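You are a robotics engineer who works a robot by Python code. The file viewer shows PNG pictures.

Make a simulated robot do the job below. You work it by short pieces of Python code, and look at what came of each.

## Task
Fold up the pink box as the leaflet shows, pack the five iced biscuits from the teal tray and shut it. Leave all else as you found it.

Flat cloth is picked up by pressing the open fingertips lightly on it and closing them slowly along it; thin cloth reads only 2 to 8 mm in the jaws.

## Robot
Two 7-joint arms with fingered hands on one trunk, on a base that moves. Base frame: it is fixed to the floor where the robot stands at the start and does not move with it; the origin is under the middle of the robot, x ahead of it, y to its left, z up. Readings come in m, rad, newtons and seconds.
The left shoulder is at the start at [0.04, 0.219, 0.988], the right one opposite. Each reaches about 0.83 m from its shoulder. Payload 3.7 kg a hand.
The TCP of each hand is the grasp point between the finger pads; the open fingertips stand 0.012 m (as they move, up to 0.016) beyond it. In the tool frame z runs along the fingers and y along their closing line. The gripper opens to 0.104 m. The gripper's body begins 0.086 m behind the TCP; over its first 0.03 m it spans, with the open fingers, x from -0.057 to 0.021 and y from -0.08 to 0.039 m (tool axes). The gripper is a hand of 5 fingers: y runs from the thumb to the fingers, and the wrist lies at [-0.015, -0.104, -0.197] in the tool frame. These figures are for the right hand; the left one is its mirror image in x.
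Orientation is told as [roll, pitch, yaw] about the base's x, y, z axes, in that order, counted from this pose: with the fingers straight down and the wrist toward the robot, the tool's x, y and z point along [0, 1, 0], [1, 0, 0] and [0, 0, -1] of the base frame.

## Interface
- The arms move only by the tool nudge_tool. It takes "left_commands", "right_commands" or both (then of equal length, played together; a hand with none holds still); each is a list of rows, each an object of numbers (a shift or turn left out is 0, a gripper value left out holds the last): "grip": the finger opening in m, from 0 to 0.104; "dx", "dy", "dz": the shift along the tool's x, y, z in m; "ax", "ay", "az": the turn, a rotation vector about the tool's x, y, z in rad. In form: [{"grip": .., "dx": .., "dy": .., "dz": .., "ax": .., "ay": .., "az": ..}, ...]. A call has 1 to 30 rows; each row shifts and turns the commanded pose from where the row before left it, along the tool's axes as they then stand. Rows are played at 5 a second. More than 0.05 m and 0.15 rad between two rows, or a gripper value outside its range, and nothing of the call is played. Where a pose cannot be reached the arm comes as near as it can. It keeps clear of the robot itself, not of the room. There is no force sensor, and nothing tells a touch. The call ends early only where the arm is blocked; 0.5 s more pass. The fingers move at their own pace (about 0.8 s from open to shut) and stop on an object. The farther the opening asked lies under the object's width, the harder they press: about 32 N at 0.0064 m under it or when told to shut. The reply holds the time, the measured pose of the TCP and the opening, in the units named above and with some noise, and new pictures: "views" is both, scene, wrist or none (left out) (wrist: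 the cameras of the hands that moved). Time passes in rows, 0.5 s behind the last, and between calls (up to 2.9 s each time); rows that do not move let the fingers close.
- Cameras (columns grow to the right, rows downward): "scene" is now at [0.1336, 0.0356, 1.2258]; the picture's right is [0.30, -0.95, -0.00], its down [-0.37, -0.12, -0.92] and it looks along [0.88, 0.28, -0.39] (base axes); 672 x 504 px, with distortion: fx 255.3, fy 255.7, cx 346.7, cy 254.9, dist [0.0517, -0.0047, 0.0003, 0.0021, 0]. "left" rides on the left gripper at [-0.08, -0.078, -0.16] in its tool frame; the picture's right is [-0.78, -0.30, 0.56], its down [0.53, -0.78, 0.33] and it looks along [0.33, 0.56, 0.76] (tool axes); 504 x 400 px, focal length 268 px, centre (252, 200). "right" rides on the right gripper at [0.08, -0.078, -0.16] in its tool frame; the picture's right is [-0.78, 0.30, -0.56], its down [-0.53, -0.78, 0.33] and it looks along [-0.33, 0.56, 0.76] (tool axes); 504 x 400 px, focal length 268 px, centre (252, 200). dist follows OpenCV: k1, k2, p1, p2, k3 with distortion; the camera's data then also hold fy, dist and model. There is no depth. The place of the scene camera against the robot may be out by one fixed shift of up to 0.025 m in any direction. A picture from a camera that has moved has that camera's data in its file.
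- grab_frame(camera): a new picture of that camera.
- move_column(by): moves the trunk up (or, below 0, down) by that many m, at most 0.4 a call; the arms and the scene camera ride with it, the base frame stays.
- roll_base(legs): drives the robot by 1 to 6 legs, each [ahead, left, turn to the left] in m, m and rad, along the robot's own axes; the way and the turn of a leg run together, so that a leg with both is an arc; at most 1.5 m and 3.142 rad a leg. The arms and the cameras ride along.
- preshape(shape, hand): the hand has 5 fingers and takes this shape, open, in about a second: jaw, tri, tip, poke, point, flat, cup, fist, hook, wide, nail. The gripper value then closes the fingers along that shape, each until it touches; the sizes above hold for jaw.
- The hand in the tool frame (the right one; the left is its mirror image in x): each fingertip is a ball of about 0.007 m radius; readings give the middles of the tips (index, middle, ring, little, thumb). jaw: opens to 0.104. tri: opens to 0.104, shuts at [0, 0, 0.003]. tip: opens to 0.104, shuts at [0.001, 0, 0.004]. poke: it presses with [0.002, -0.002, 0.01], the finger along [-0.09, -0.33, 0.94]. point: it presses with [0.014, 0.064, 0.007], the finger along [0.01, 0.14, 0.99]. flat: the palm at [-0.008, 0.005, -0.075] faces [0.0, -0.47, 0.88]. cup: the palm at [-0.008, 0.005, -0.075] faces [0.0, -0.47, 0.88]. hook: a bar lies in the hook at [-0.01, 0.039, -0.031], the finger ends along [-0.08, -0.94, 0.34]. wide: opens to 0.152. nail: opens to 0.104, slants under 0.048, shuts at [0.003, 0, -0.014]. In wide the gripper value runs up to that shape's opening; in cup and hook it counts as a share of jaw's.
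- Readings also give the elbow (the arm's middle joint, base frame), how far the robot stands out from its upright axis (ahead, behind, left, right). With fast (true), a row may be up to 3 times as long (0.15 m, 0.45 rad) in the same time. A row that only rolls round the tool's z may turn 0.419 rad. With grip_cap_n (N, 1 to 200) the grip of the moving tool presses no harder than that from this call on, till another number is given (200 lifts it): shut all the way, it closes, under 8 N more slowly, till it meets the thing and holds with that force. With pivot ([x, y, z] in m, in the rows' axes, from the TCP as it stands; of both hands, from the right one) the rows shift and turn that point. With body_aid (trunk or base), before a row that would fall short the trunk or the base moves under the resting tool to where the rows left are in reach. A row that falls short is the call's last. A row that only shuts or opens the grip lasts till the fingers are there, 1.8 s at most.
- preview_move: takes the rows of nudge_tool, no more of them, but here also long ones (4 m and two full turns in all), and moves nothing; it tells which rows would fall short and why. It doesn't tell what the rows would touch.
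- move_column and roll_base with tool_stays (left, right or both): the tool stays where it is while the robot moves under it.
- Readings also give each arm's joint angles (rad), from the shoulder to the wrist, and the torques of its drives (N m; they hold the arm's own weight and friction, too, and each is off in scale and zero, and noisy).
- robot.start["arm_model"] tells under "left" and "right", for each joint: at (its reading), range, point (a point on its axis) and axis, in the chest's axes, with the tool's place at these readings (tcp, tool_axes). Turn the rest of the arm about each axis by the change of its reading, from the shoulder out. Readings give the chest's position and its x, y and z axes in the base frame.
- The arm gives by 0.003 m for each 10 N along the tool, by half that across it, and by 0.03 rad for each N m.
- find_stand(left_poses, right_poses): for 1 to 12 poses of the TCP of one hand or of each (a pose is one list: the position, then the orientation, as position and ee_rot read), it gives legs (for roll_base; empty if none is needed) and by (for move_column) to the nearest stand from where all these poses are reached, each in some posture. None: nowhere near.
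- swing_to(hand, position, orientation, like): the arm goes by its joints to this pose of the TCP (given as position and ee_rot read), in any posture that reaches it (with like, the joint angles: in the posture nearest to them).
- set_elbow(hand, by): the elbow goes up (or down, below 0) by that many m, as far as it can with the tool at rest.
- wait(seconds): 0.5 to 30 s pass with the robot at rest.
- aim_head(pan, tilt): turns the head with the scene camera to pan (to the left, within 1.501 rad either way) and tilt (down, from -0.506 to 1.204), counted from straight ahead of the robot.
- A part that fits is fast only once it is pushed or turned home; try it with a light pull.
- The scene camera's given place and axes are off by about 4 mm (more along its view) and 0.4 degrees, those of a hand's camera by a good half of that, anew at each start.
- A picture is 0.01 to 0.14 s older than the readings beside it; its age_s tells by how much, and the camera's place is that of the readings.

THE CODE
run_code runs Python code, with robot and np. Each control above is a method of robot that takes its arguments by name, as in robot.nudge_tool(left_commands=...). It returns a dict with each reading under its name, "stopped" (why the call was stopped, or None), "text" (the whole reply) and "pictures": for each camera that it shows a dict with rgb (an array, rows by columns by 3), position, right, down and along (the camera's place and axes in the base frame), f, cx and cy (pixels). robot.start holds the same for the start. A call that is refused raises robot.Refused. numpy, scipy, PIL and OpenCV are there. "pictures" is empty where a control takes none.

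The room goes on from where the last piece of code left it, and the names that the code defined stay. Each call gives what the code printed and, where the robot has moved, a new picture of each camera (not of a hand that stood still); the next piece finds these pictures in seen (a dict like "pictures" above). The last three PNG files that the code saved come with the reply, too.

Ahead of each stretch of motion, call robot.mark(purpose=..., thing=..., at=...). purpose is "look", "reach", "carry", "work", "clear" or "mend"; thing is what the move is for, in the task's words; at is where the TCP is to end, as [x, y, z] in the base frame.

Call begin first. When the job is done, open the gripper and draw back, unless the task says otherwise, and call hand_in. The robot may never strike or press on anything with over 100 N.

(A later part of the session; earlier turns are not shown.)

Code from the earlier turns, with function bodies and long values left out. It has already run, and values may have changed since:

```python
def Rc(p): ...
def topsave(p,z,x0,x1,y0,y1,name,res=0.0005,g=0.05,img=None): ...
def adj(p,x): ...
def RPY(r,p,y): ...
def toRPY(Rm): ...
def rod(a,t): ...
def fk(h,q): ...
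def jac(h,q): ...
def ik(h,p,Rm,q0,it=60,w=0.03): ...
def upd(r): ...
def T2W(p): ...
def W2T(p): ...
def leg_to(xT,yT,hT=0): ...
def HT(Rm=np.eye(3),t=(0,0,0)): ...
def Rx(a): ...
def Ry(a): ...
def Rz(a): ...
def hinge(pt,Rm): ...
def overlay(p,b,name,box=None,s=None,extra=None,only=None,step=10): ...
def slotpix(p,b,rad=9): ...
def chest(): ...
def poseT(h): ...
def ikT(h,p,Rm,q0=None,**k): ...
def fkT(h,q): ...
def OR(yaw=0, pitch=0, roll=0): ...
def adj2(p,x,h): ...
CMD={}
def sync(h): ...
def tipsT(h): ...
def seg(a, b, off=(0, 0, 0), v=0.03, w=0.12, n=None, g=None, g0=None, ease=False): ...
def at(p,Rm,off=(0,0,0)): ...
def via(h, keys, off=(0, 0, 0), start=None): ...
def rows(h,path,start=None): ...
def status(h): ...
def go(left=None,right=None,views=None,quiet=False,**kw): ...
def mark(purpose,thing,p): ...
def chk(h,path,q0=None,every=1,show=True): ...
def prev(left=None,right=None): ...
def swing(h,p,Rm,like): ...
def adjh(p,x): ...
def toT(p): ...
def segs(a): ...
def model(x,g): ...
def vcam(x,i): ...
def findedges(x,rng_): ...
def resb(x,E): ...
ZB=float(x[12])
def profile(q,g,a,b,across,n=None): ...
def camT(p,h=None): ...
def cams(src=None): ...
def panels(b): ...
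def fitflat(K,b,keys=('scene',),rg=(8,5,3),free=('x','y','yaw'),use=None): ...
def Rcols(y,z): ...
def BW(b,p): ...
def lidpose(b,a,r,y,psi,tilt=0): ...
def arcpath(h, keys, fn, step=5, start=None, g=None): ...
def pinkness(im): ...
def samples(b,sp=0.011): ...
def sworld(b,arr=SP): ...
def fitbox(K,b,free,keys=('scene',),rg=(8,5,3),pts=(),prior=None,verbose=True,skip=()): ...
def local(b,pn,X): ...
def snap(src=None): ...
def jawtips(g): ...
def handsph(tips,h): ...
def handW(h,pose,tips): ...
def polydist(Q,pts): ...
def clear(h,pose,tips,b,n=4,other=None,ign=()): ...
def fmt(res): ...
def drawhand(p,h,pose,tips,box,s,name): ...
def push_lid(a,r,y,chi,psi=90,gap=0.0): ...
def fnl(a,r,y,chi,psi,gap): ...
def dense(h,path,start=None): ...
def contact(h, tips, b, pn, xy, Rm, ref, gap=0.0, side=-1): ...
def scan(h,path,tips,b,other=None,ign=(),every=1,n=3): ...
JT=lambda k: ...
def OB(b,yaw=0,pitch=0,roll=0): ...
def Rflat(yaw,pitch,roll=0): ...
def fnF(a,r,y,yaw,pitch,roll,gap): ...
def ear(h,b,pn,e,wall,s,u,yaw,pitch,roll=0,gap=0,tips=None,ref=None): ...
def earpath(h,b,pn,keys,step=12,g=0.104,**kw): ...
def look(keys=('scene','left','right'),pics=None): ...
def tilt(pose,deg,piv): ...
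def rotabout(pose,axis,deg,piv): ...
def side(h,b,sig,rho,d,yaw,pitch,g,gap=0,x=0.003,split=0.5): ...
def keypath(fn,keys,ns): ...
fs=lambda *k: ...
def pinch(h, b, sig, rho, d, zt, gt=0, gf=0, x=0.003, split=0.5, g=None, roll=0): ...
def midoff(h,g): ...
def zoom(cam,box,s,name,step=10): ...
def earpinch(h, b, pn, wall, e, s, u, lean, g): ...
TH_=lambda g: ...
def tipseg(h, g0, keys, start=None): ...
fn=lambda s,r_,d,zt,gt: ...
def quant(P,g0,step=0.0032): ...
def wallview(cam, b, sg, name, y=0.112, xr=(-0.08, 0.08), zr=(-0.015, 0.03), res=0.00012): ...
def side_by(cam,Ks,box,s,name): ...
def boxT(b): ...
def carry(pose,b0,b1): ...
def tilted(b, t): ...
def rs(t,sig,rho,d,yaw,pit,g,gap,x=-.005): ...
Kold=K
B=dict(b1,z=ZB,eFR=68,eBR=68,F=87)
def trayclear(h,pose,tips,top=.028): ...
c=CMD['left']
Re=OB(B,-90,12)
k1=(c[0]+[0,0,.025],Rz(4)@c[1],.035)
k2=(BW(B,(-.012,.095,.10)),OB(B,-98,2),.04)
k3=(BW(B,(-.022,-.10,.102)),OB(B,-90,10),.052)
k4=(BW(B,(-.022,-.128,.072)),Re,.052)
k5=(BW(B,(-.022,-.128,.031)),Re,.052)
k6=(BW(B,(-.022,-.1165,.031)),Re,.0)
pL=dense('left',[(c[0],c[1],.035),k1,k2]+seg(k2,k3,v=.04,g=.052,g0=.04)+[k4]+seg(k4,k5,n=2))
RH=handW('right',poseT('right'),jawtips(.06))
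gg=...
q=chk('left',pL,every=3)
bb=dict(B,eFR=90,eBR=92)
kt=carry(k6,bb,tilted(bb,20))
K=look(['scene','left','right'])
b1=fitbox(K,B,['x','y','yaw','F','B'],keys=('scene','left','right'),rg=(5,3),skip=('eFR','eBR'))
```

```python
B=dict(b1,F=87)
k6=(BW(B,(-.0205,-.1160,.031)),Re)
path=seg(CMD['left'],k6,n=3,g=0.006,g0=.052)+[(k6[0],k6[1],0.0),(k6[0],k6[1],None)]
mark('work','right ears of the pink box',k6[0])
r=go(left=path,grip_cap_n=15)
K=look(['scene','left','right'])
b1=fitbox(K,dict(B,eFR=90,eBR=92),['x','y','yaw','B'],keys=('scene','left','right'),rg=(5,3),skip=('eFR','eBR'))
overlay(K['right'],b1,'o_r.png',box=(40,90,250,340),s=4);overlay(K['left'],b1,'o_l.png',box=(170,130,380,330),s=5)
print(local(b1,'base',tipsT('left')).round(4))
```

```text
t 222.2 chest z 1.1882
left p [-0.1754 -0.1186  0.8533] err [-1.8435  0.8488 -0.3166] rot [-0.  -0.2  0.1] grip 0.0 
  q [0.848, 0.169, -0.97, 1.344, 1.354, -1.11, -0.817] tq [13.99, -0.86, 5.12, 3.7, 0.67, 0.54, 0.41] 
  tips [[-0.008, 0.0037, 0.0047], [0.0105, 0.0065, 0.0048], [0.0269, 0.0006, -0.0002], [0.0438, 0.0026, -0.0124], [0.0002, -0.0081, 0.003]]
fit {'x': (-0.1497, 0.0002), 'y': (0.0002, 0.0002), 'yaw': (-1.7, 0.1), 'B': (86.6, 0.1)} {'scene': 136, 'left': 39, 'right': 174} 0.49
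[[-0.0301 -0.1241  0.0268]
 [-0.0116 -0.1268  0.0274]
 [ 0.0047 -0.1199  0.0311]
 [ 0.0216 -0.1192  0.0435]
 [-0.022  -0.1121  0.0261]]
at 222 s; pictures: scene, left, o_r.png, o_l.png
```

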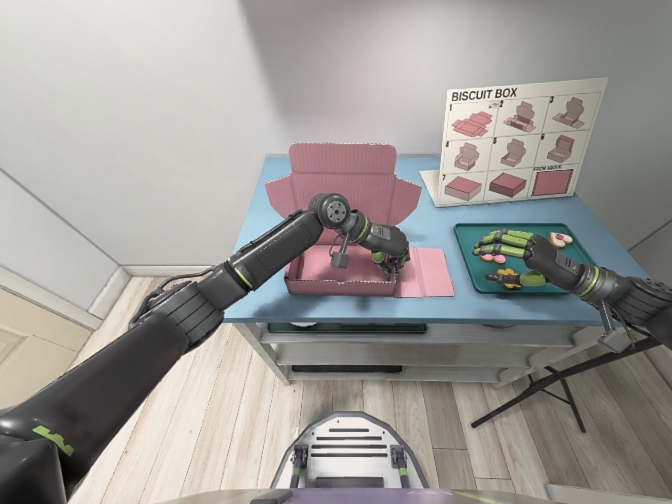

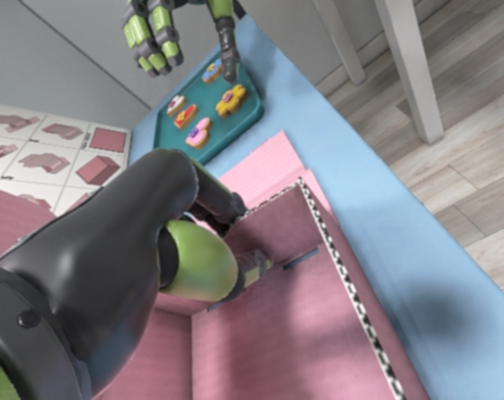

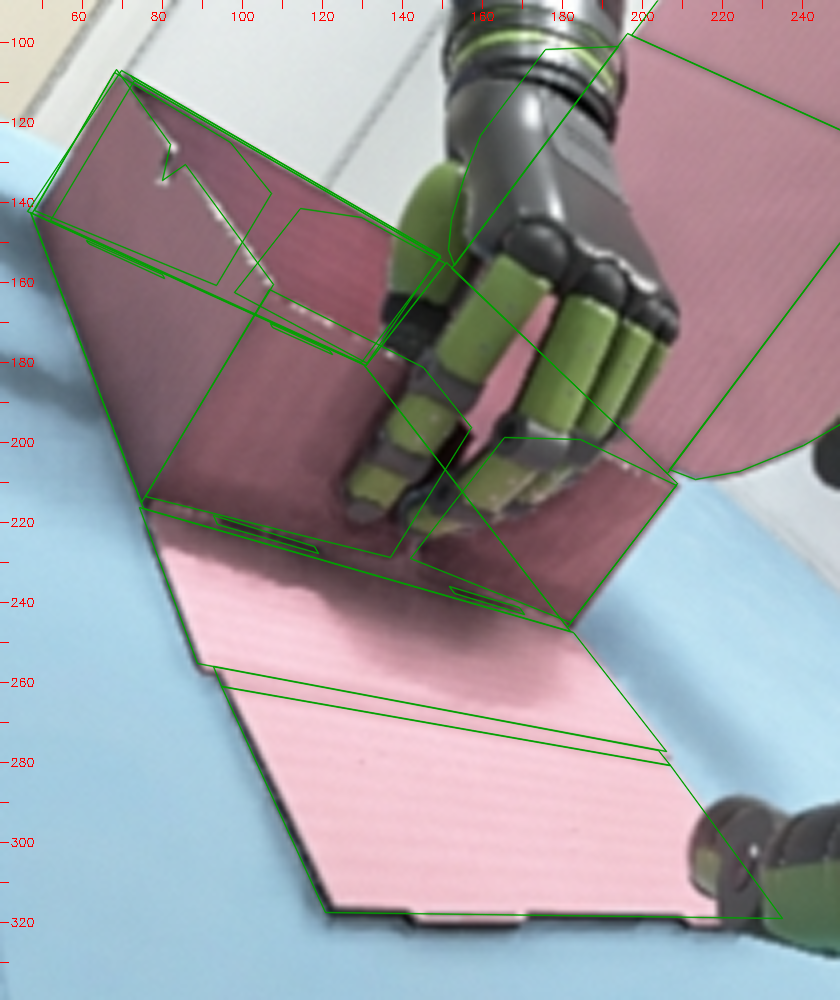

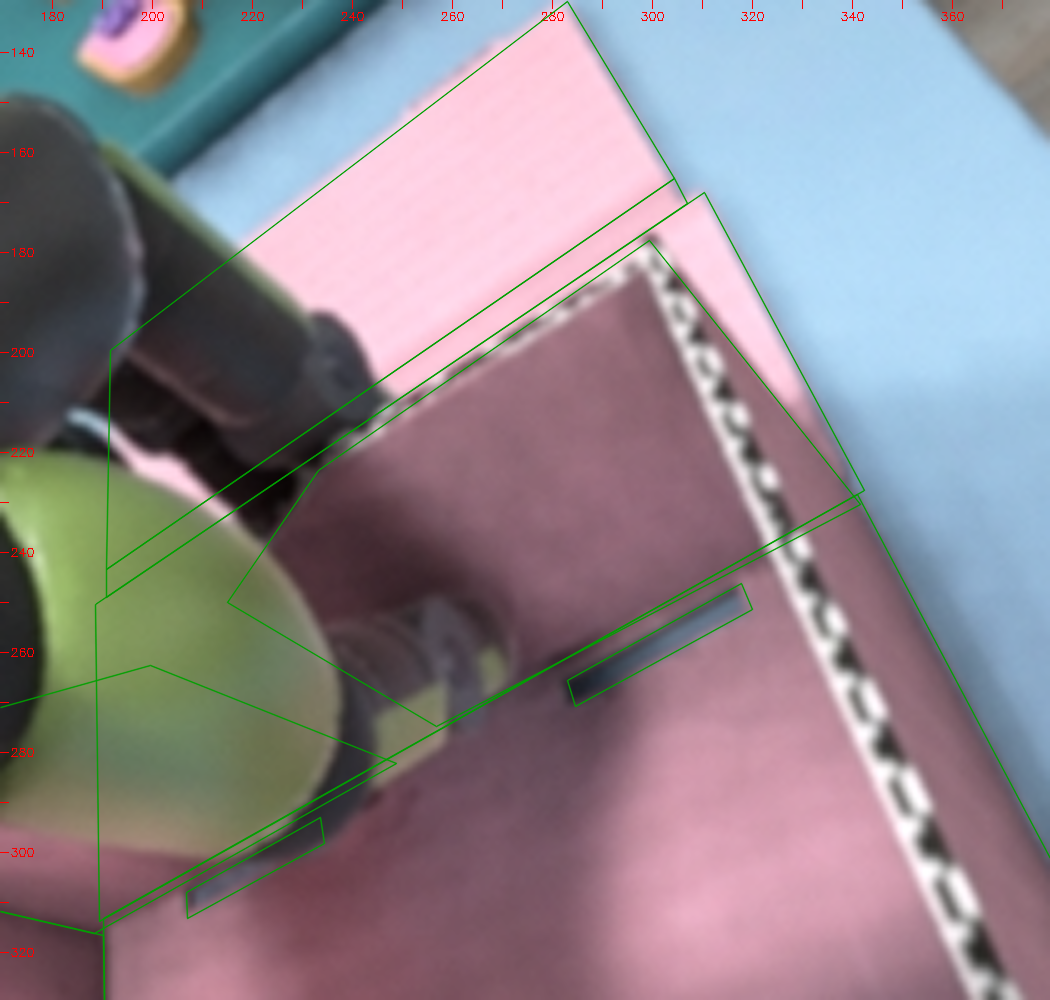

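```python
B=dict(b1);Bf=dict(B);Lf=(CMD['left'][0].copy(),CMD['left'][1].copy())
def rs(t,sig,rho,d,yaw,pit,g,gap,x=-.005):
    return side('right',tilted(Bf,t),sig,rho,d,yaw,pit,g,gap,x=x)
TT=22
ins,_=rs(TT,-2,0,.045,62,52,.05,.008)
pre=(ins[0]+[0,-.04,.003],ins[1],.05)
pL=[(*carry(Lf,Bf,tilted(Bf,t)),None) for t in np.linspace(0,TT,7)[1:]]
pR=seg(CMD['right'],pre,n=6,g=.05)
for k,t in zip(pR,np.linspace(0,TT,7)[1:]):print(k[0].round(3),fmt(clear('right',k,jawtips(.055),tilted(Bf,t),2)),'tray %.3f'%trayclear('right',k,jawtips(.055)))
print(ins[0].round(3),'tray %.3f'%trayclear('right',ins,jawtips(.05)));chk('right',[pre,ins]);chk('left',pL,every=5)
```

```text
[-0.201 -0.296  0.913] tip4/table 55  tip4/iR 56 tray 0.025
[-0.197 -0.294  0.908] tip4/iR 46  tip4/table 50 tray 0.021
[-0.193 -0.292  0.904] tip0/iR 29  tip1/iR 32 tray 0.017
[-0.19  -0.29   0.899] tip0/iR 10  tip1/iR 18 tray 0.013
[-0.186 -0.288  0.895] f0/iR 24  tip0/iR 24 tray 0.009
[-0.182 -0.286  0.89 ] tip4/table 32  f0/iR 44 tray 0.006
[-0.182 -0.246  0.887] tray 0.021
0 [-0.182 -0.286  0.89 ] [ 0.05  0.82 -0.1   1.47  2.42 -1.06 -1.67] err 0.000 0.00 mg 0.44 [-0.57 -0.47  0.97]
1 [-0.182 -0.246  0.887] [ 0.03  0.68 -0.03  1.56  2.23 -1.04 -1.56] err 0.000 0.00 mg 0.64 [-0.57 -0.44  0.94]
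0 [-0.173 -0.117  0.869] [ 0.84  0.19 -0.94  1.36  1.42 -1.1  -0.85] err 0.000 0.00 mg 0.59 [-0.36  0.25  0.99]
5 [-0.173 -0.09   0.942] [ 0.75  0.3  -0.74  1.48  1.7  -1.08 -1.01] err 0.000 0.00 mg 0.70 [-0.38  0.28  0.98]
at 222 s; pictures: none, as the robot has not moved
```

```python
TT=24
ins,_=rs(TT,-2,0,.045,62,52,.05,.008)
pre=(ins[0]+[0,-.048,.008],ins[1],.05)
pL=[(*carry(Lf,Bf,tilted(Bf,t)),None) for t in TT*np.array([.1,.25,.45,.65,.82,.94,1])]
pR=[(CMD['right'][0],CMD['right'][1],.05)]*3+seg(CMD['right'],pre,n=4)
print('tray %.3f'%trayclear('right',pre,jawtips(.05)))
mark('work','pink box, tipped to reach under the right wing',pL[-1][0])
r=go(left=pL,right=pR,grip_cap_n=15)
K=look(['scene','left','right'])
b1=fitbox(K,dict(tilted(Bf,TT),sR=-2),['x','y','z','yaw','roll','pitch','sR'],keys=('scene','left','right'),rg=(8,5,3),skip=('eFR','eBR'))
print(tilted(Bf,TT))
overlay(K['right'],b1,'o_r.png',s=2);overlay(K['scene'],b1,'o_s.png',box=(200,100,520,330),s=3)
```

```text
tray 0.025
t 224.1 chest z 1.1876
left p [-0.1741 -0.085   0.9478] err [-1.5648  0.3169 -1.3266] rot [ 0.1 -0.4  0. ] grip 0.0 
  q [0.724, 0.293, -0.691, 1.503, 1.696, -1.1, -1.014] tq [13.36, 0.68, 4.1, 3.12, 0.86, 0.5, 0.44] 
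  tips [[-0.008, 0.0037, 0.0047], [0.0105, 0.0065, 0.0048], [0.0269, 0.0006, -0.0002], [0.0438, 0.0026, -0.0124], [0.0002, -0.0081, 0.003]]
right p [-0.1833 -0.2884  0.9104] err [-0.9487  1.569   0.6227] rot [0.1 0.3 0. ] grip 0.0496 
  q [0.084, 1.009, -0.286, 1.522, 2.693, -0.949, -1.782] tq [7.73, 9.67, 7.88, 3.75, 0.99, -0.04, -0.35] 
  tips [[0.0065, 0.0317, 0.0036], [-0.0107, 0.0313, 0.004], [-0.027, 0.0334, 0.0001], [-0.0428, 0.0341, -0.0119], [0.0002, -0.0333, 0.0028]]
fit {'x': (-0.1495, 0.0002), 'y': (0.0135, 0.0003), 'z': (0.8689, 0.0003), 'yaw': (-1.4, 0.1), 'roll': (-23.5, 0.1), 'pitch': (-0.1, 0.1), 'sR': (1.8, 0.4)} {'scene': 150, 'left': 31, 'right': 131} 0.48
{'x': np.float64(-0.14934738664349975), 'y': np.float64(0.011269420822004855), 'yaw': -1.7063332701372116, 'z': np.float64(0.8719054657228245), 'F': 87, 'B': 86.58084455397794, 'lid': 1, 'tuck': 0, 'dL': 0, 'dR': 0, 'eFL': 90, 'eFR': 90, 'eBL': 90, 'eBR': 92, 'sL': 90, 'sR': 0, 'r1L': 90, 'r2L': 90, 'r1R': 0, 'r2R': 0, 'pitch': 0, 'roll': -24}
at 224 s; pictures: scene, right, left, o_r.png, o_s.png
```

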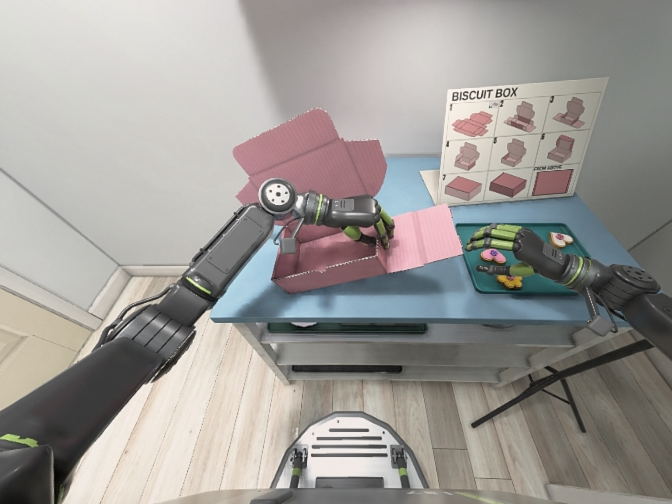

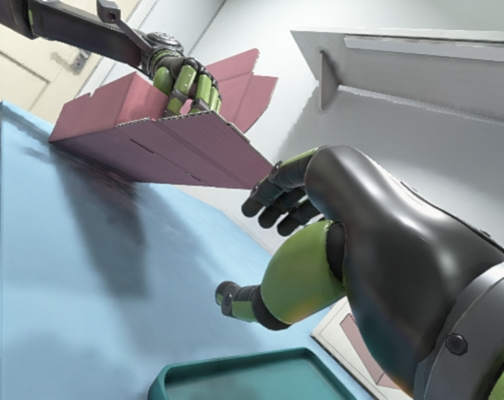

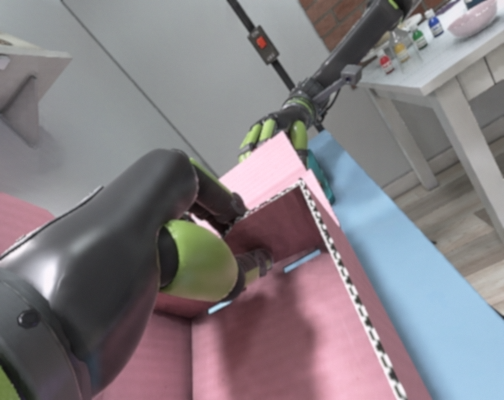

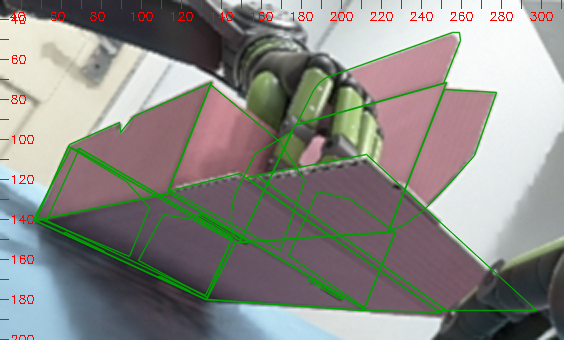

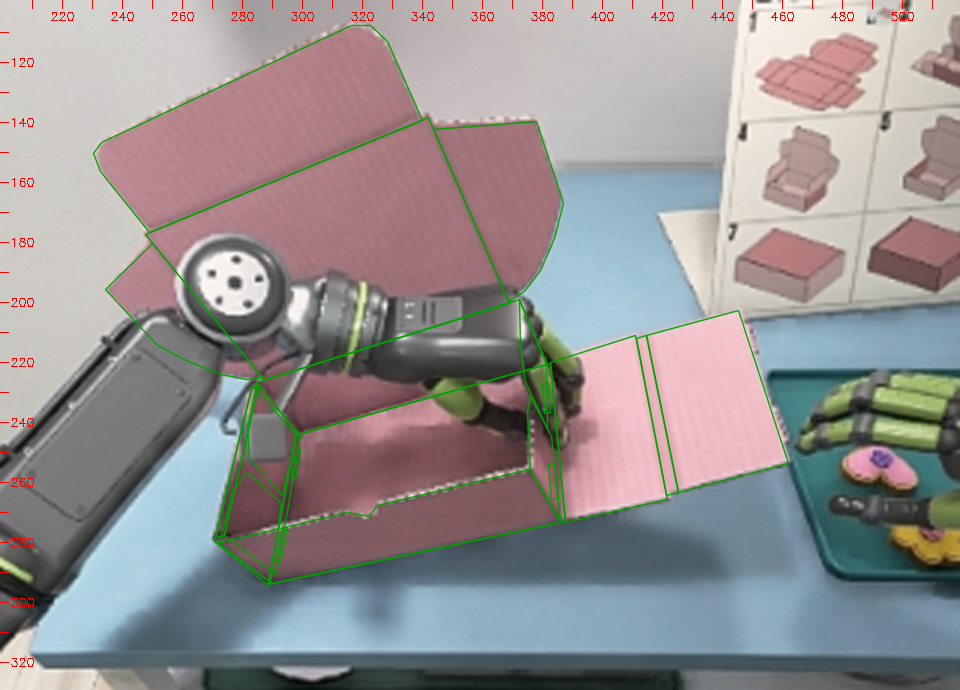

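```python
keys=[(24,1,0,.043,62,52,.05,.003),(12,26,0,.042,70,42,.05,0),(0,51,0,.042,80,32,.05,0)]
P,Bs=keypath(rs,keys,(4,4))
ts=np.linspace(24,0,9);PL=[(*carry(Lf,Bf,tilted(Bf,t)),None) for t in ts]
PL[-1]=(PL[-1][0]-[0,0,.001],PL[-1][1],None)
for p,l,bb in list(zip(P,PL,Bs))[::2]:
    print(p[0].round(3),fmt(clear('right',p,jawtips(.05),bb,2,handW('left',l,jawtips(0)))),'| tray %.3f |'%trayclear('right',p,jawtips(.05)),fmt(clear('left',l,jawtips(0),bb,2,ign=(('.*','e.R|base'),))))
pi=seg(CMD['right'],P[0],n=3)
mark('reach','right side wall of the pink box',P[0][0])
r=go(right=pi,quiet=True)
mark('work','right side wall of the pink box',P[-1][0])
r=go(left=PL[1:],right=[(p[0],p[1],None) for p in P[1:]])
K=look(['scene','left','right'])
b1=fitbox(K,dict(Bf,sR=51),['x','y','yaw','roll','sR','r1R'],keys=('scene','left','right'),rg=(8,5,3),skip=('eFR','eBR'))
overlay(K['right'],b1,'o_r.png',box=(0,0,400,330),s=2);overlay(K['scene'],b1,'o_s.png',box=(250,130,500,320),s=4)
```

```text
[-0.182 -0.237  0.913] f1/iR 2  f0/iR 5 | tray 0.049 | tip4/sR 20  tip0/sR 21
[-0.182 -0.244  0.909] f1/iR 1  f0/iR 3 | tray 0.046 | tip0/sR 19  tip1/sR 19
[-0.181 -0.247  0.903] f1/iR 0  f0/iR 1 | tray 0.042 | tip0/sR 15  tip1/sR 15
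[-0.18  -0.247  0.894] f1/iR 0  f0/iR 4 | tray 0.036 | tip0/sR 10  tip1/sR 10
[-0.178 -0.243  0.883] f1/iR 0  f0/iR 5 | tray 0.032 | tip0/sR 4  tip1/sR 4
t 227.4 chest z 1.188
left p [-0.1734 -0.1196  0.8526] err [ 0.1722 -0.1646 -0.0166] rot [-0.1 -0.1  0.1] grip 0.0 
  q [0.841, 0.166, -0.96, 1.344, 1.347, -1.117, -0.817] tq [12.77, -0.32, 4.17, 3.65, 0.53, 0.65, 0.52] 
  tips [[-0.0068, 0.0039, 0.0035], [0.0113, 0.0064, 0.0051], [0.0269, 0.0006, -0.0002], [0.0438, 0.0026, -0.0124], [0.0002, -0.0081, 0.003]]
right p [-0.1789 -0.2406  0.8836] err [-1.0485  2.0785  0.3392] rot [0.1 0.2 0.1] grip 0.0496 
  q [0.466, 0.908, -0.52, 1.459, 2.169, -1.171, -1.433] tq [10.99, 6.47, 7.9, 4.41, 1.27, 0.31, -0.29] 
  tips [[0.0065, 0.0317, 0.0036], [-0.0107, 0.0313, 0.004], [-0.027, 0.0334, 0.0001], [-0.0428, 0.0341, -0.0119], [0.0002, -0.0333, 0.0028]]
fit {'x': (-0.1509, 0.0002), 'y': (0.0055, 0.0003), 'yaw': (-1.4, 0.1), 'roll': (-0.2, 0.1), 'sR': (43.0, 0.9), 'r1R': (13.9, 1.8)} {'scene': 128, 'left': 32, 'right': 131} 0.5
at 227 s; pictures: scene, right, left, o_r.png, o_s.png
```

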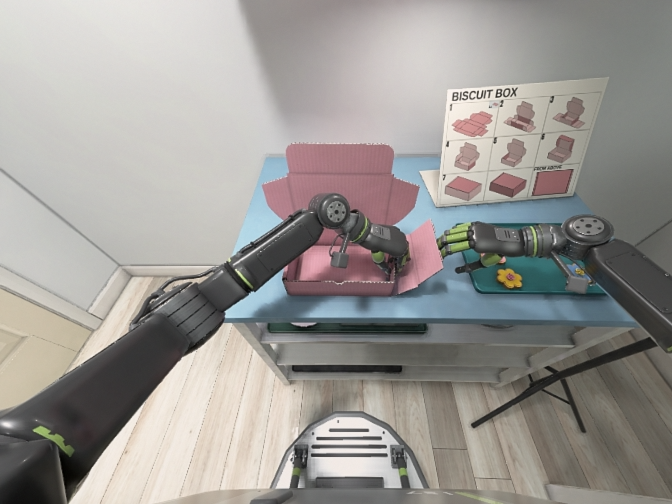

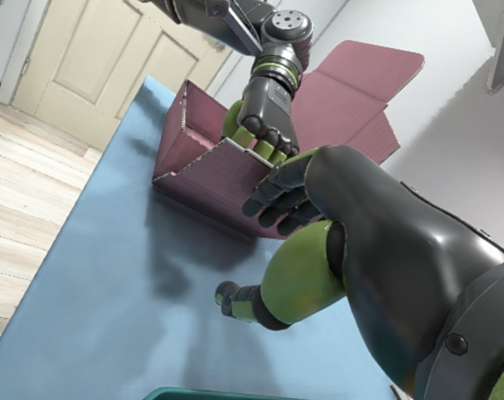

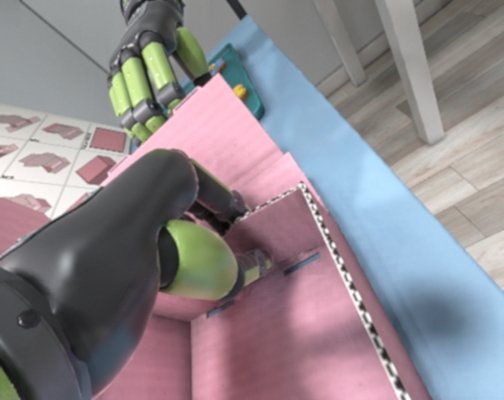

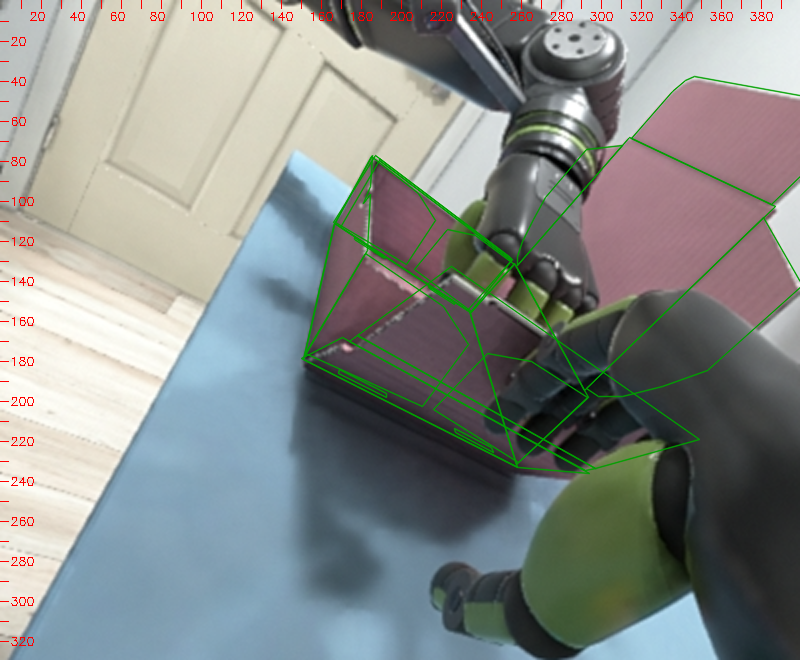

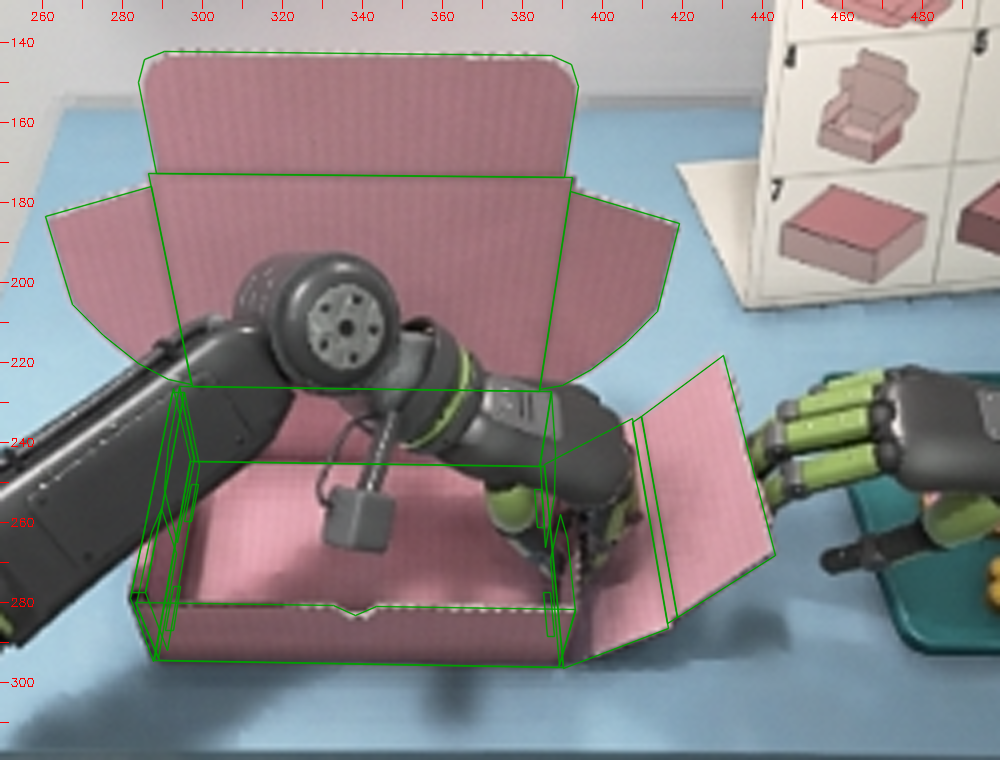

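```python
B=dict(b1,roll=0,z=ZB,sR=45,r1R=5,r2R=5,eFR=90,eBR=90)
c=CMD['left'];gA=.078
ka=(c[0]+[0,.005,0],c[1],.014);kb=(c[0]+[0,.007,.024],c[1],.02);kc=(c[0]+[0,.016,.052],OB(B,-90,10),.03)
Ra=OB(B,-86,0);kd=(BW(B,(-.012,-.04,.085)),OB(B,-87,4),.06);ke=(BW(B,(-.008,.028,.045)),Ra,gA);kf=(BW(B,(-.008,.031,.014)),Ra,gA);kg=(BW(B,(-.008,.031,.0035)),Ra,gA)
pL=dense('left',[ka,(ka[0],ka[1],None),kb,kc,kd,ke,kf,kg])
RH=handW('right',poseT('right'),jawtips(.05));gg=0
for i,k in enumerate(pL):
    gg=k[2] if k[2] is not None else gg;print(i,round(gg,3),fmt(clear('left',k,jawtips(gg),B,4,RH)))
for rho in (60,90,120):print(rho,fmt(clear('left',(kg[0]+[0,0,.008],kg[1]),jawtips(gA),dict(B,sR=90,r1R=rho/2,r2R=rho/2),3,ign=(('.*','base|table'),))))
```

```text
0 0.014 tip1/sR 3  tip0/sR 3  tip4/eFR 3  tip2/sR 6
1 0.014 tip1/sR 3  tip0/sR 3  tip4/eFR 3  tip2/sR 6
2 0.02 tip4/eFR 8  tip0/eFR 10  tip1/eFR 10  tip2/eBR 11
3 0.03 tip0/eFR 14  tip1/eFR 20  tip2/eBR 23  tip4/eFR 25
4 0.06 tip0/eFR 14  tip1/eFR 20  tip2/eBR 21  tip1/eBR 23
5 0.06 palm/lid 38  tip0/eFR 39  f3/lid 40  tip2/eBR 41
6 0.078 palm/lid 34  f3/lid 37  tip3/lid 39  tip3/B 41
7 0.078 thumb/iL 24  thumb/rL 25  tip4/iL 29  palm/lid 31
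8 0.078 tip1/base 3  tip0/base 4  tip4/base 4  tip1/table 4
9 0.078 tip1/base -8  tip0/base -7  tip4/base -6  tip1/table -6
60 thumb/iL 15  thumb/rL 16  thumb/eFL 22
90 thumb/iL 15  thumb/rL 16  thumb/eFL 22
120 thumb/iL 15  thumb/rL 16  thumb/eFL 22
at 227 s; pictures: none, as the robot has not moved
```

```python
mark('reach','floor of the pink box, to hold it down',kg[0])
r=go(left=pL)
K=look(['scene','left','right'])
b1=fitbox(K,dict(B,eFR=84,eBR=84),['x','y','yaw','sR','r1R'],keys=('scene','left','right'),rg=(8,5,3),skip=('eFR','eBR'))
overlay(K['left'],b1,'o_l.png',box=(60,0,380,260),s=3);overlay(K['scene'],b1,'o_s.png',box=(250,130,500,320),s=4)
print(local(b1,'iR',tipsT('right')).round(4))
```

```text
t 229.9 chest z 1.1874
left p [-0.1588  0.0355  0.8341] err [-0.6776 -1.2151  7.9834] rot [-0.4 -0.6  0. ] grip 0.0781 
  q [0.841, 0.464, -0.941, 1.473, 1.365, -1.237, -0.822] tq [7.06, 3.46, 0.31, -0.81, -0.79, -0.6, 0.19] 
  tips [[-0.0059, 0.0459, 0.004], [0.0113, 0.0433, 0.0031], [0.0278, 0.0468, 0.0006], [0.0404, 0.0435, -0.0124], [0.0012, -0.0477, 0.0027]]
fit {'x': (-0.1529, 0.0001), 'y': (0.0084, 0.0006), 'yaw': (-1.8, 0.1), 'sR': (28.1, 1.4), 'r1R': (23.0, 4.3)} {'scene': 60, 'left': 60, 'right': 97} 0.57
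[[-0.0198 -0.2468 -0.0078]
 [-0.0029 -0.248  -0.0106]
 [ 0.0131 -0.2534 -0.0107]
 [ 0.0277 -0.2668 -0.0118]
 [-0.0231 -0.2498 -0.0729]]
at 230 s; pictures: scene, left, o_l.png, o_s.png
```

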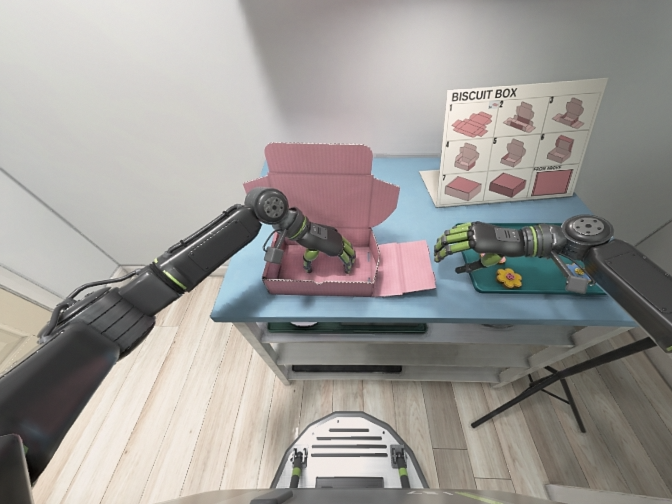

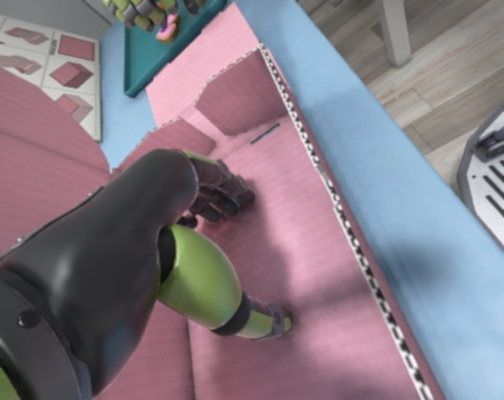

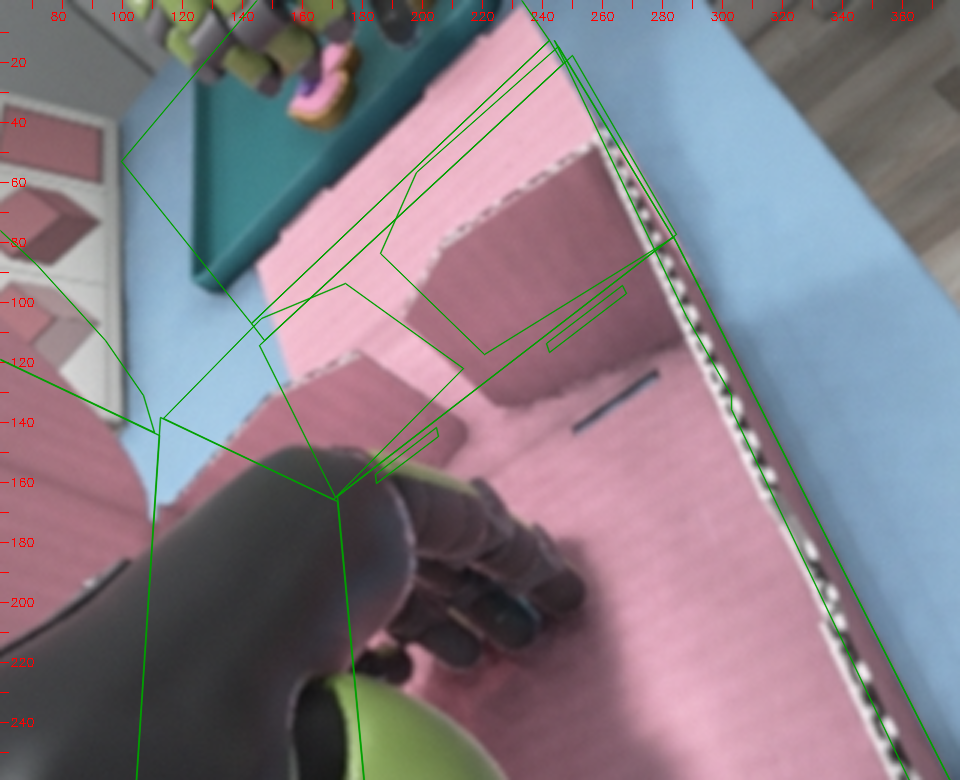

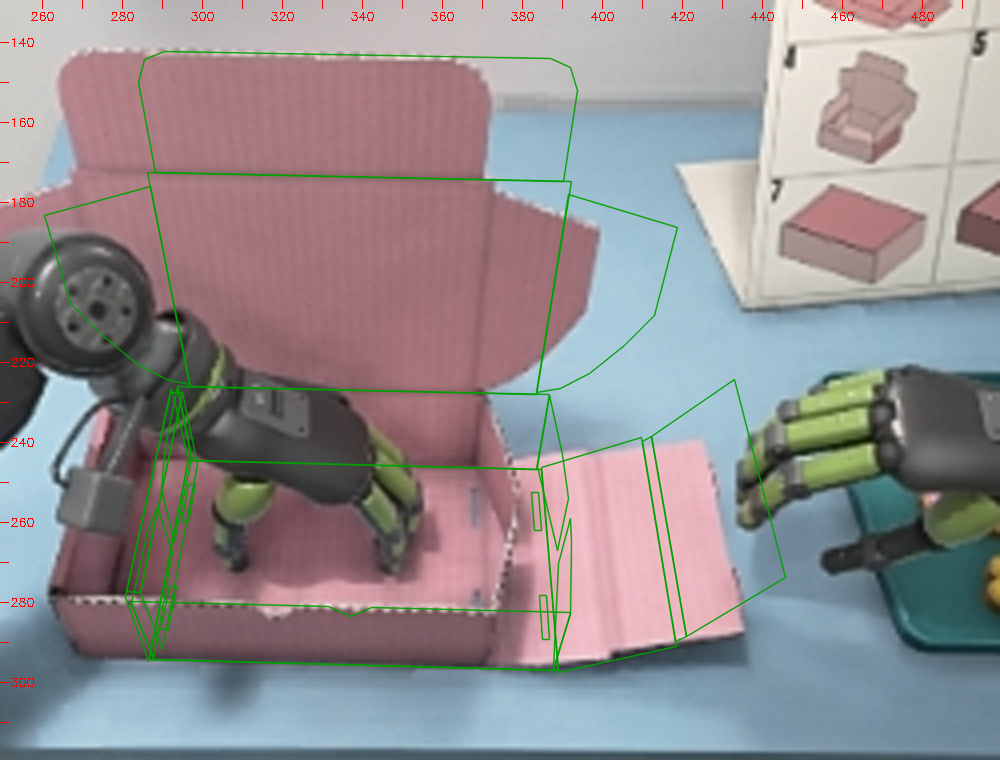

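```python
b1=fitbox(K,dict(B,y=.052,sR=13,r1R=1,r2R=1,eFR=77,eBR=77),['x','y','yaw','sR','r1R'],keys=('scene','left','right'),rg=(8,5,3),skip=('eFR','eBR'))
pts=[('left','eFR',(-.128,-.1895),(194.5,103)),('left','eBR',(.128,-.1895),(178,116))]
b1=fitbox(K,b1,['x','y','yaw','sR','r1R','eFR','eBR','F','B'],keys=('scene','left','right'),rg=(3,),pts=pts)
overlay(K['left'],b1,'o_l.png',box=(100,0,330,200),s=4);overlay(K['right'],b1,'o_r.png',box=(120,40,340,280),s=4);overlay(K['scene'],b1,'o_s.png',box=(230,130,480,320),s=4)
o=panels(b1)
for k in('eFR','eBR','iR'):print(k,local(b1,'base',o[k]).round(4).tolist())
print(local(b1,'base',tipsT('left')).round(4))
```

```text
fit {'x': (-0.1517, 0.0001), 'y': (0.0488, 0.0002), 'yaw': (-2.2, 0.1), 'sR': (16.0, 0.8), 'r1R': (0.1, 1.7)} {'scene': 155, 'left': 66, 'right': 140} 0.45
fit {'x': (-0.1517, 0.0001), 'y': (0.0489, 0.0002), 'yaw': (-2.2, 0.1), 'sR': (16.3, 0.8), 'r1R': (0.1, 1.7), 'eFR': (76.6, 1.1), 'eBR': (76.0, 0.8), 'F': (86.2, 0.7), 'B': (86.6, 0.1)} {'scene': 159, 'left': 73, 'right': 139} 0.48
eFR [[-0.0765, -0.117, 0.0021], [-0.0062, -0.1339, 0.0068], [-0.0095, -0.1339, 0.0562], [-0.0341, -0.1282, 0.0666], [-0.0809, -0.117, 0.067]]
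eBR [[0.0765, -0.117, 0.0021], [0.0063, -0.1345, 0.0062], [0.0092, -0.1345, 0.0556], [0.0336, -0.1286, 0.0662], [0.0803, -0.117, 0.067]]
iR [[-0.074, -0.1934, 0.0214], [0.074, -0.1934, 0.0214], [0.071, -0.2571, 0.0414], [-0.071, -0.2571, 0.0414]]
[[-0.0086 -0.06    0.0078]
 [ 0.0083 -0.0559  0.0088]
 [ 0.025  -0.058   0.0115]
 [ 0.0372 -0.0535  0.0246]
 [-0.0095  0.0339  0.0084]]
at 230 s; pictures: o_l.png, o_r.png, o_s.png
```

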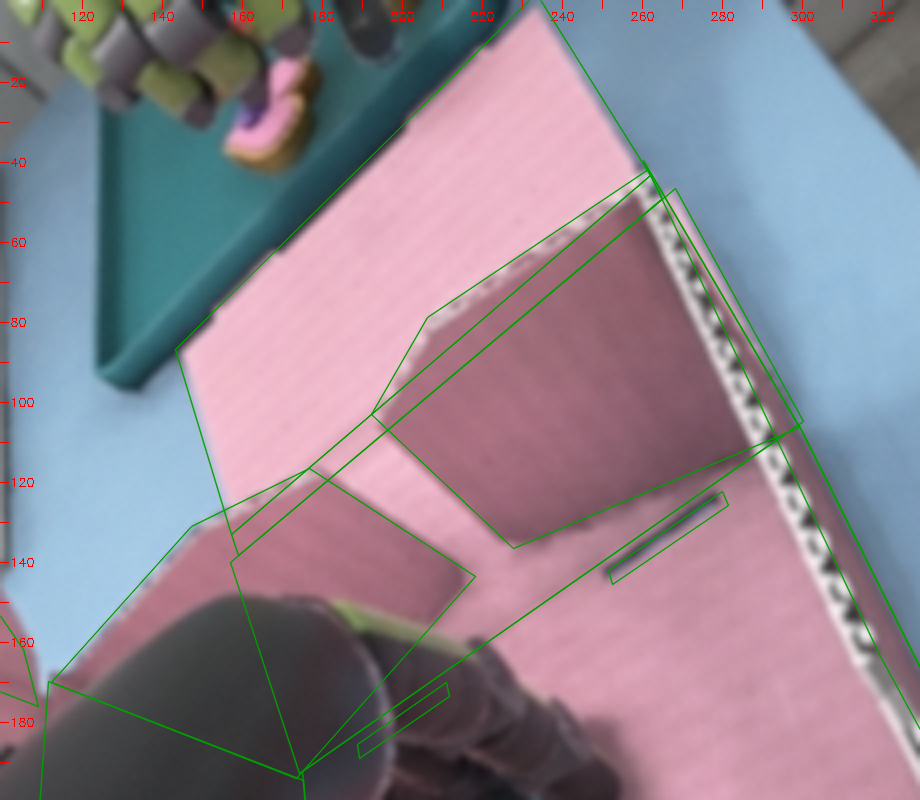

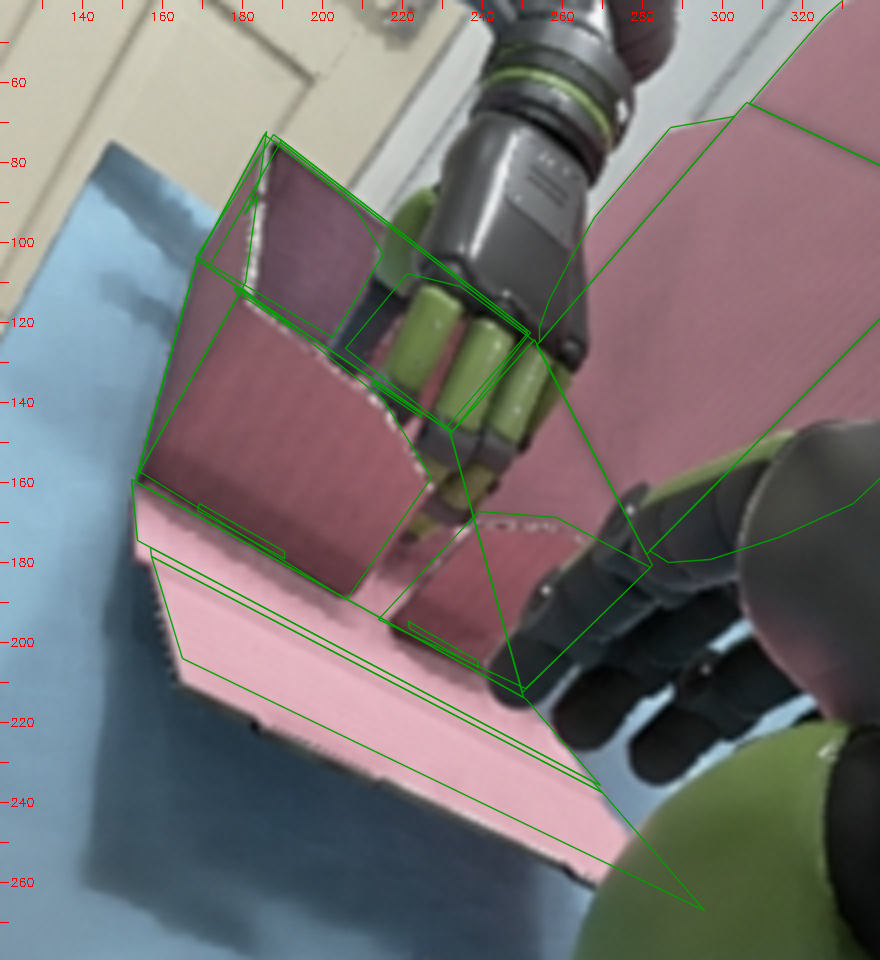

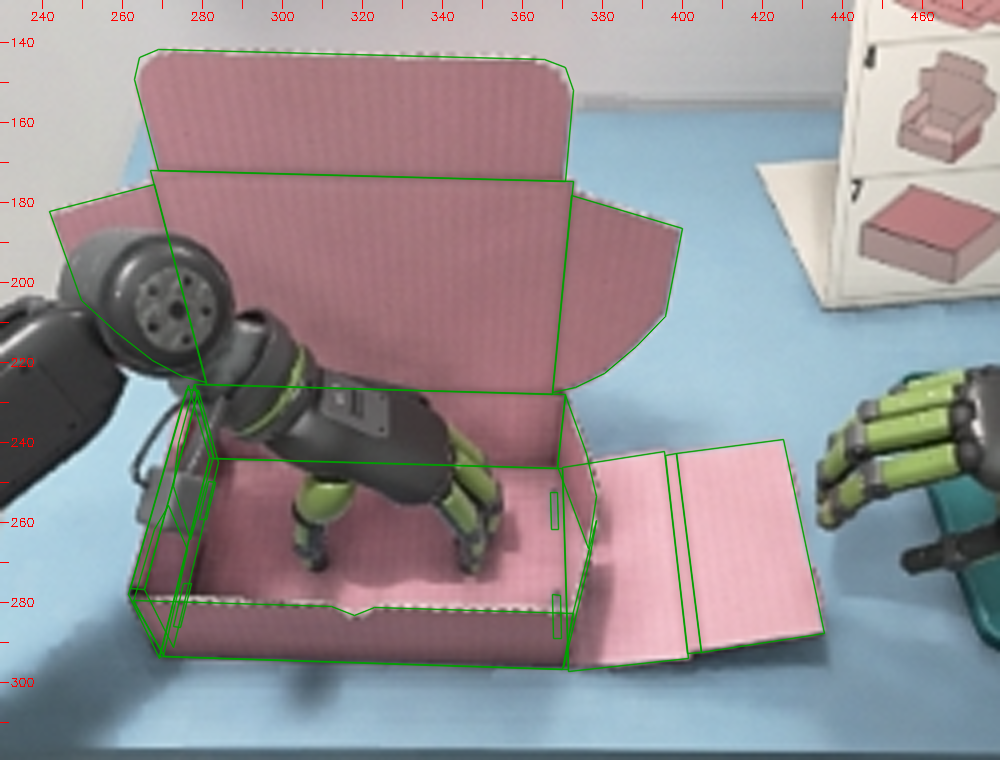

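```python
B=dict(b1,sR=15,r1R=0,r2R=0)
def thumbon(h,b,pn,xy,Rm,g,gap=0.0):
    panels(b);Mx,pts=panels.FR[pn];n=-Mx[:3,2];X=(Mx@[*xy,0,1])[:3];tp=jawtips(g);s,lab=handsph(tp,h);s=s[(lab=='thumb')|(lab=='tip4')];p=X-Rm@tp[4];d=.05
    for it in range(30):
        Q=(p+n*d+s[:,:3]@Rm.T-Mx[:3,3])@Mx[:3,:3];e=(polydist(Q,pts)-s[:,3]-.0015).min();d-=e*.9
        if abs(e)<1e-4:break
    return p+n*(d+gap),Rm
def ts_(sig,d,yaw,pit,g,gap,rho=0):
    bb=dict(B,sR=sig,r1R=rho/2,r2R=rho/2);p,Rm=thumbon('right',bb,'iR',(0.0,-(.1965+d)),OB(B,yaw,pit),g,gap);return (p,Rm,g),bb
keys=[(15,.054,72,46,.06,.002,0),(30,.053,76,40,.05,0,5),(55,.05,82,26,.04,0,8),(87,.048,88,8,.03,0,10)]
P,Bs=keypath(ts_,keys,(3,3,3))
LH=handW('left',poseT('left'),jawtips(.078))
for p,bb in zip(P,Bs):
    tp=jawtips(p[2]);s,lab=handW('right',p,tp)
    print(local(B,'base',p[0]+p[1]@tp[4]).round(3),'low %.3f tray %.3f'%((s[:,2]-s[:,3]).min()-ZB,trayclear('right',p,tp)),fmt(clear('right',p,tp,bb,3,LH,ign=(('thumb|tip4','.R'),))))
pre=(P[0][0]+Rz(B['yaw'])@[0,-.03,.004],P[0][1],.06)
pR=dense('right',seg(CMD['right'],pre,n=3,g=.06))
for k in pR:print(fmt(clear('right',k,jawtips(.06),B,2)),'tray %.3f'%trayclear('right',k,jawtips(.06)))
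q=chk('right',pR+P,every=3)
```

```text
[[-0.    -0.251  0.017]] low 0.010 tray 0.032 tip4/table 11  tip1/iR 39  tip2/iR 41
[[ 0.    -0.247  0.032]] low 0.025 tray 0.053 tip4/table 26  tip1/iR 41  tip2/iR 42
[[ 0.    -0.242  0.046]] low 0.039 tray 0.072 tip4/table 40  tip1/iR 41  tip2/iR 42
[[ 0.    -0.236  0.06 ]] low 0.052 tray 0.091 tip2/iR 41  tip1/iR 42  tip3/iR 43
[[-0.    -0.224  0.077]] low 0.069 tray 0.116 tip3/dR 34  f3/dR 37  tip2/iR 40
[[ 0.    -0.211  0.091]] low 0.083 tray 0.139 tip3/dR 28  f3/dR 29  tip3/iR 37
[[-0.    -0.195  0.103]] low 0.095 tray 0.162 f3/dR 28  tip3/dR 28  tip3/iR 33
[[ 0.    -0.174  0.115]] low 0.107 tray 0.191 f3/dR 29  tip3/iR 30  tip3/dR 30
[[ 0.    -0.152  0.122]] low 0.115 tray 0.218 tip3/iR 26  tip2/iR 29  palm/dR 29
[[ 0.    -0.128  0.125]] low 0.118 tray 0.244 tip3/iR 23  tip2/iR 25  tip1/iR 26
tip4/table 27  tip1/iR 33 tray 0.031
tip4/table 21  tip4/iR 29 tray 0.030
tip4/table 15  tip4/iR 18 tray 0.032
0 [-0.17  -0.231  0.88 ] [ 0.4   0.82 -0.41  1.43  2.14 -1.17 -1.45] err 0.000 0.00 mg 0.72 [-0.5  -0.46  0.99]
3 [-0.153 -0.178  0.869] [ 0.28  0.55 -0.2   1.42  1.99 -1.14 -1.46] err 0.000 0.00 mg 0.87 [-0.51 -0.4   0.93]
6 [-0.154 -0.164  0.905] [ 0.37  0.57 -0.22  1.53  1.85 -1.19 -1.24] err 0.000 0.00 mg 0.81 [-0.49 -0.4   0.94]
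9 [-0.155 -0.123  0.94 ] [ 0.61  0.58 -0.44  1.62  1.66 -1.26 -0.93] err 0.000 0.00 mg 0.75 [-0.43 -0.41  0.98]
12 [-0.155 -0.057  0.954] [ 0.95  0.46 -0.79  1.58  1.47 -1.36 -0.67] err 0.000 0.00 mg 0.65 [-0.36 -0.37  1.03]
at 230 s; pictures: none, as the robot has not moved
```

```python
pin=seg(pre,P[0],n=2)
mark('reach','right side wall of the pink box',P[0][0])
r=go(right=pR+pin,quiet=True)
pq,gR=quant(P[1:6],.06)
mark('work','right side wall of the pink box',P[5][0])
r=go(right=pq,grip_cap_n=12)
K=look(['scene','left','right']);status('left')
b1=fitbox(K,dict(Bs[5],eFR=83,eBR=83),['x','y','yaw','sR','r1R','F','B'],keys=('scene','left','right'),rg=(8,5,3),skip=('eFR','eBR'))
overlay(K['left'],b1,'o_l.png',box=(100,0,330,200),s=4);overlay(K['scene'],b1,'o_s.png',box=(230,130,480,320),s=4)
```

```text
t 233.5 chest z 1.1875
right p [-0.1562 -0.1371  0.9306] err [-1.4475  1.0105 -0.1794] rot [-0.1 -0.1 -0.1] grip 0.0454 
  q [0.672, 0.796, -0.696, 1.62, 1.967, -0.988, -1.093] tq [12.69, 4.69, 8.36, 4.26, 1.14, 0.68, -0.31] 
  tips [[0.0059, 0.0288, 0.0043], [-0.0114, 0.0288, 0.0046], [-0.0272, 0.0294, 0.0], [-0.0431, 0.0311, -0.012], [0.0002, -0.0326, 0.0031]]
left p [-0.1586  0.0353  0.8337] err [-0.4103 -1.3841  7.5834] rot [ 0.  -0.2  0.1] grip 0.0697 
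  q [0.846, 0.463, -0.944, 1.471, 1.361, -1.244, -0.815] tq [5.78, 4.23, 0.93, -0.61, -0.69, -0.29, 0.13] 
  tips [[-0.0054, 0.0414, 0.0043], [0.0112, 0.0428, 0.0039], [0.0278, 0.0468, 0.0006], [0.0426, 0.0481, -0.014], [-0.0003, -0.0398, 0.0029]]
fit {'x': (-0.1514, 0.0002), 'y': (0.0492, 0.0002), 'yaw': (-2.2, 0.1), 'sR': (43.2, 0.6), 'r1R': (5.3, 1.4), 'F': (88.8, 1.0), 'B': (83.3, 0.1)} {'scene': 143, 'left': 32, 'right': 122} 0.54
at 234 s; pictures: scene, right, left, o_l.png, o_s.png
```

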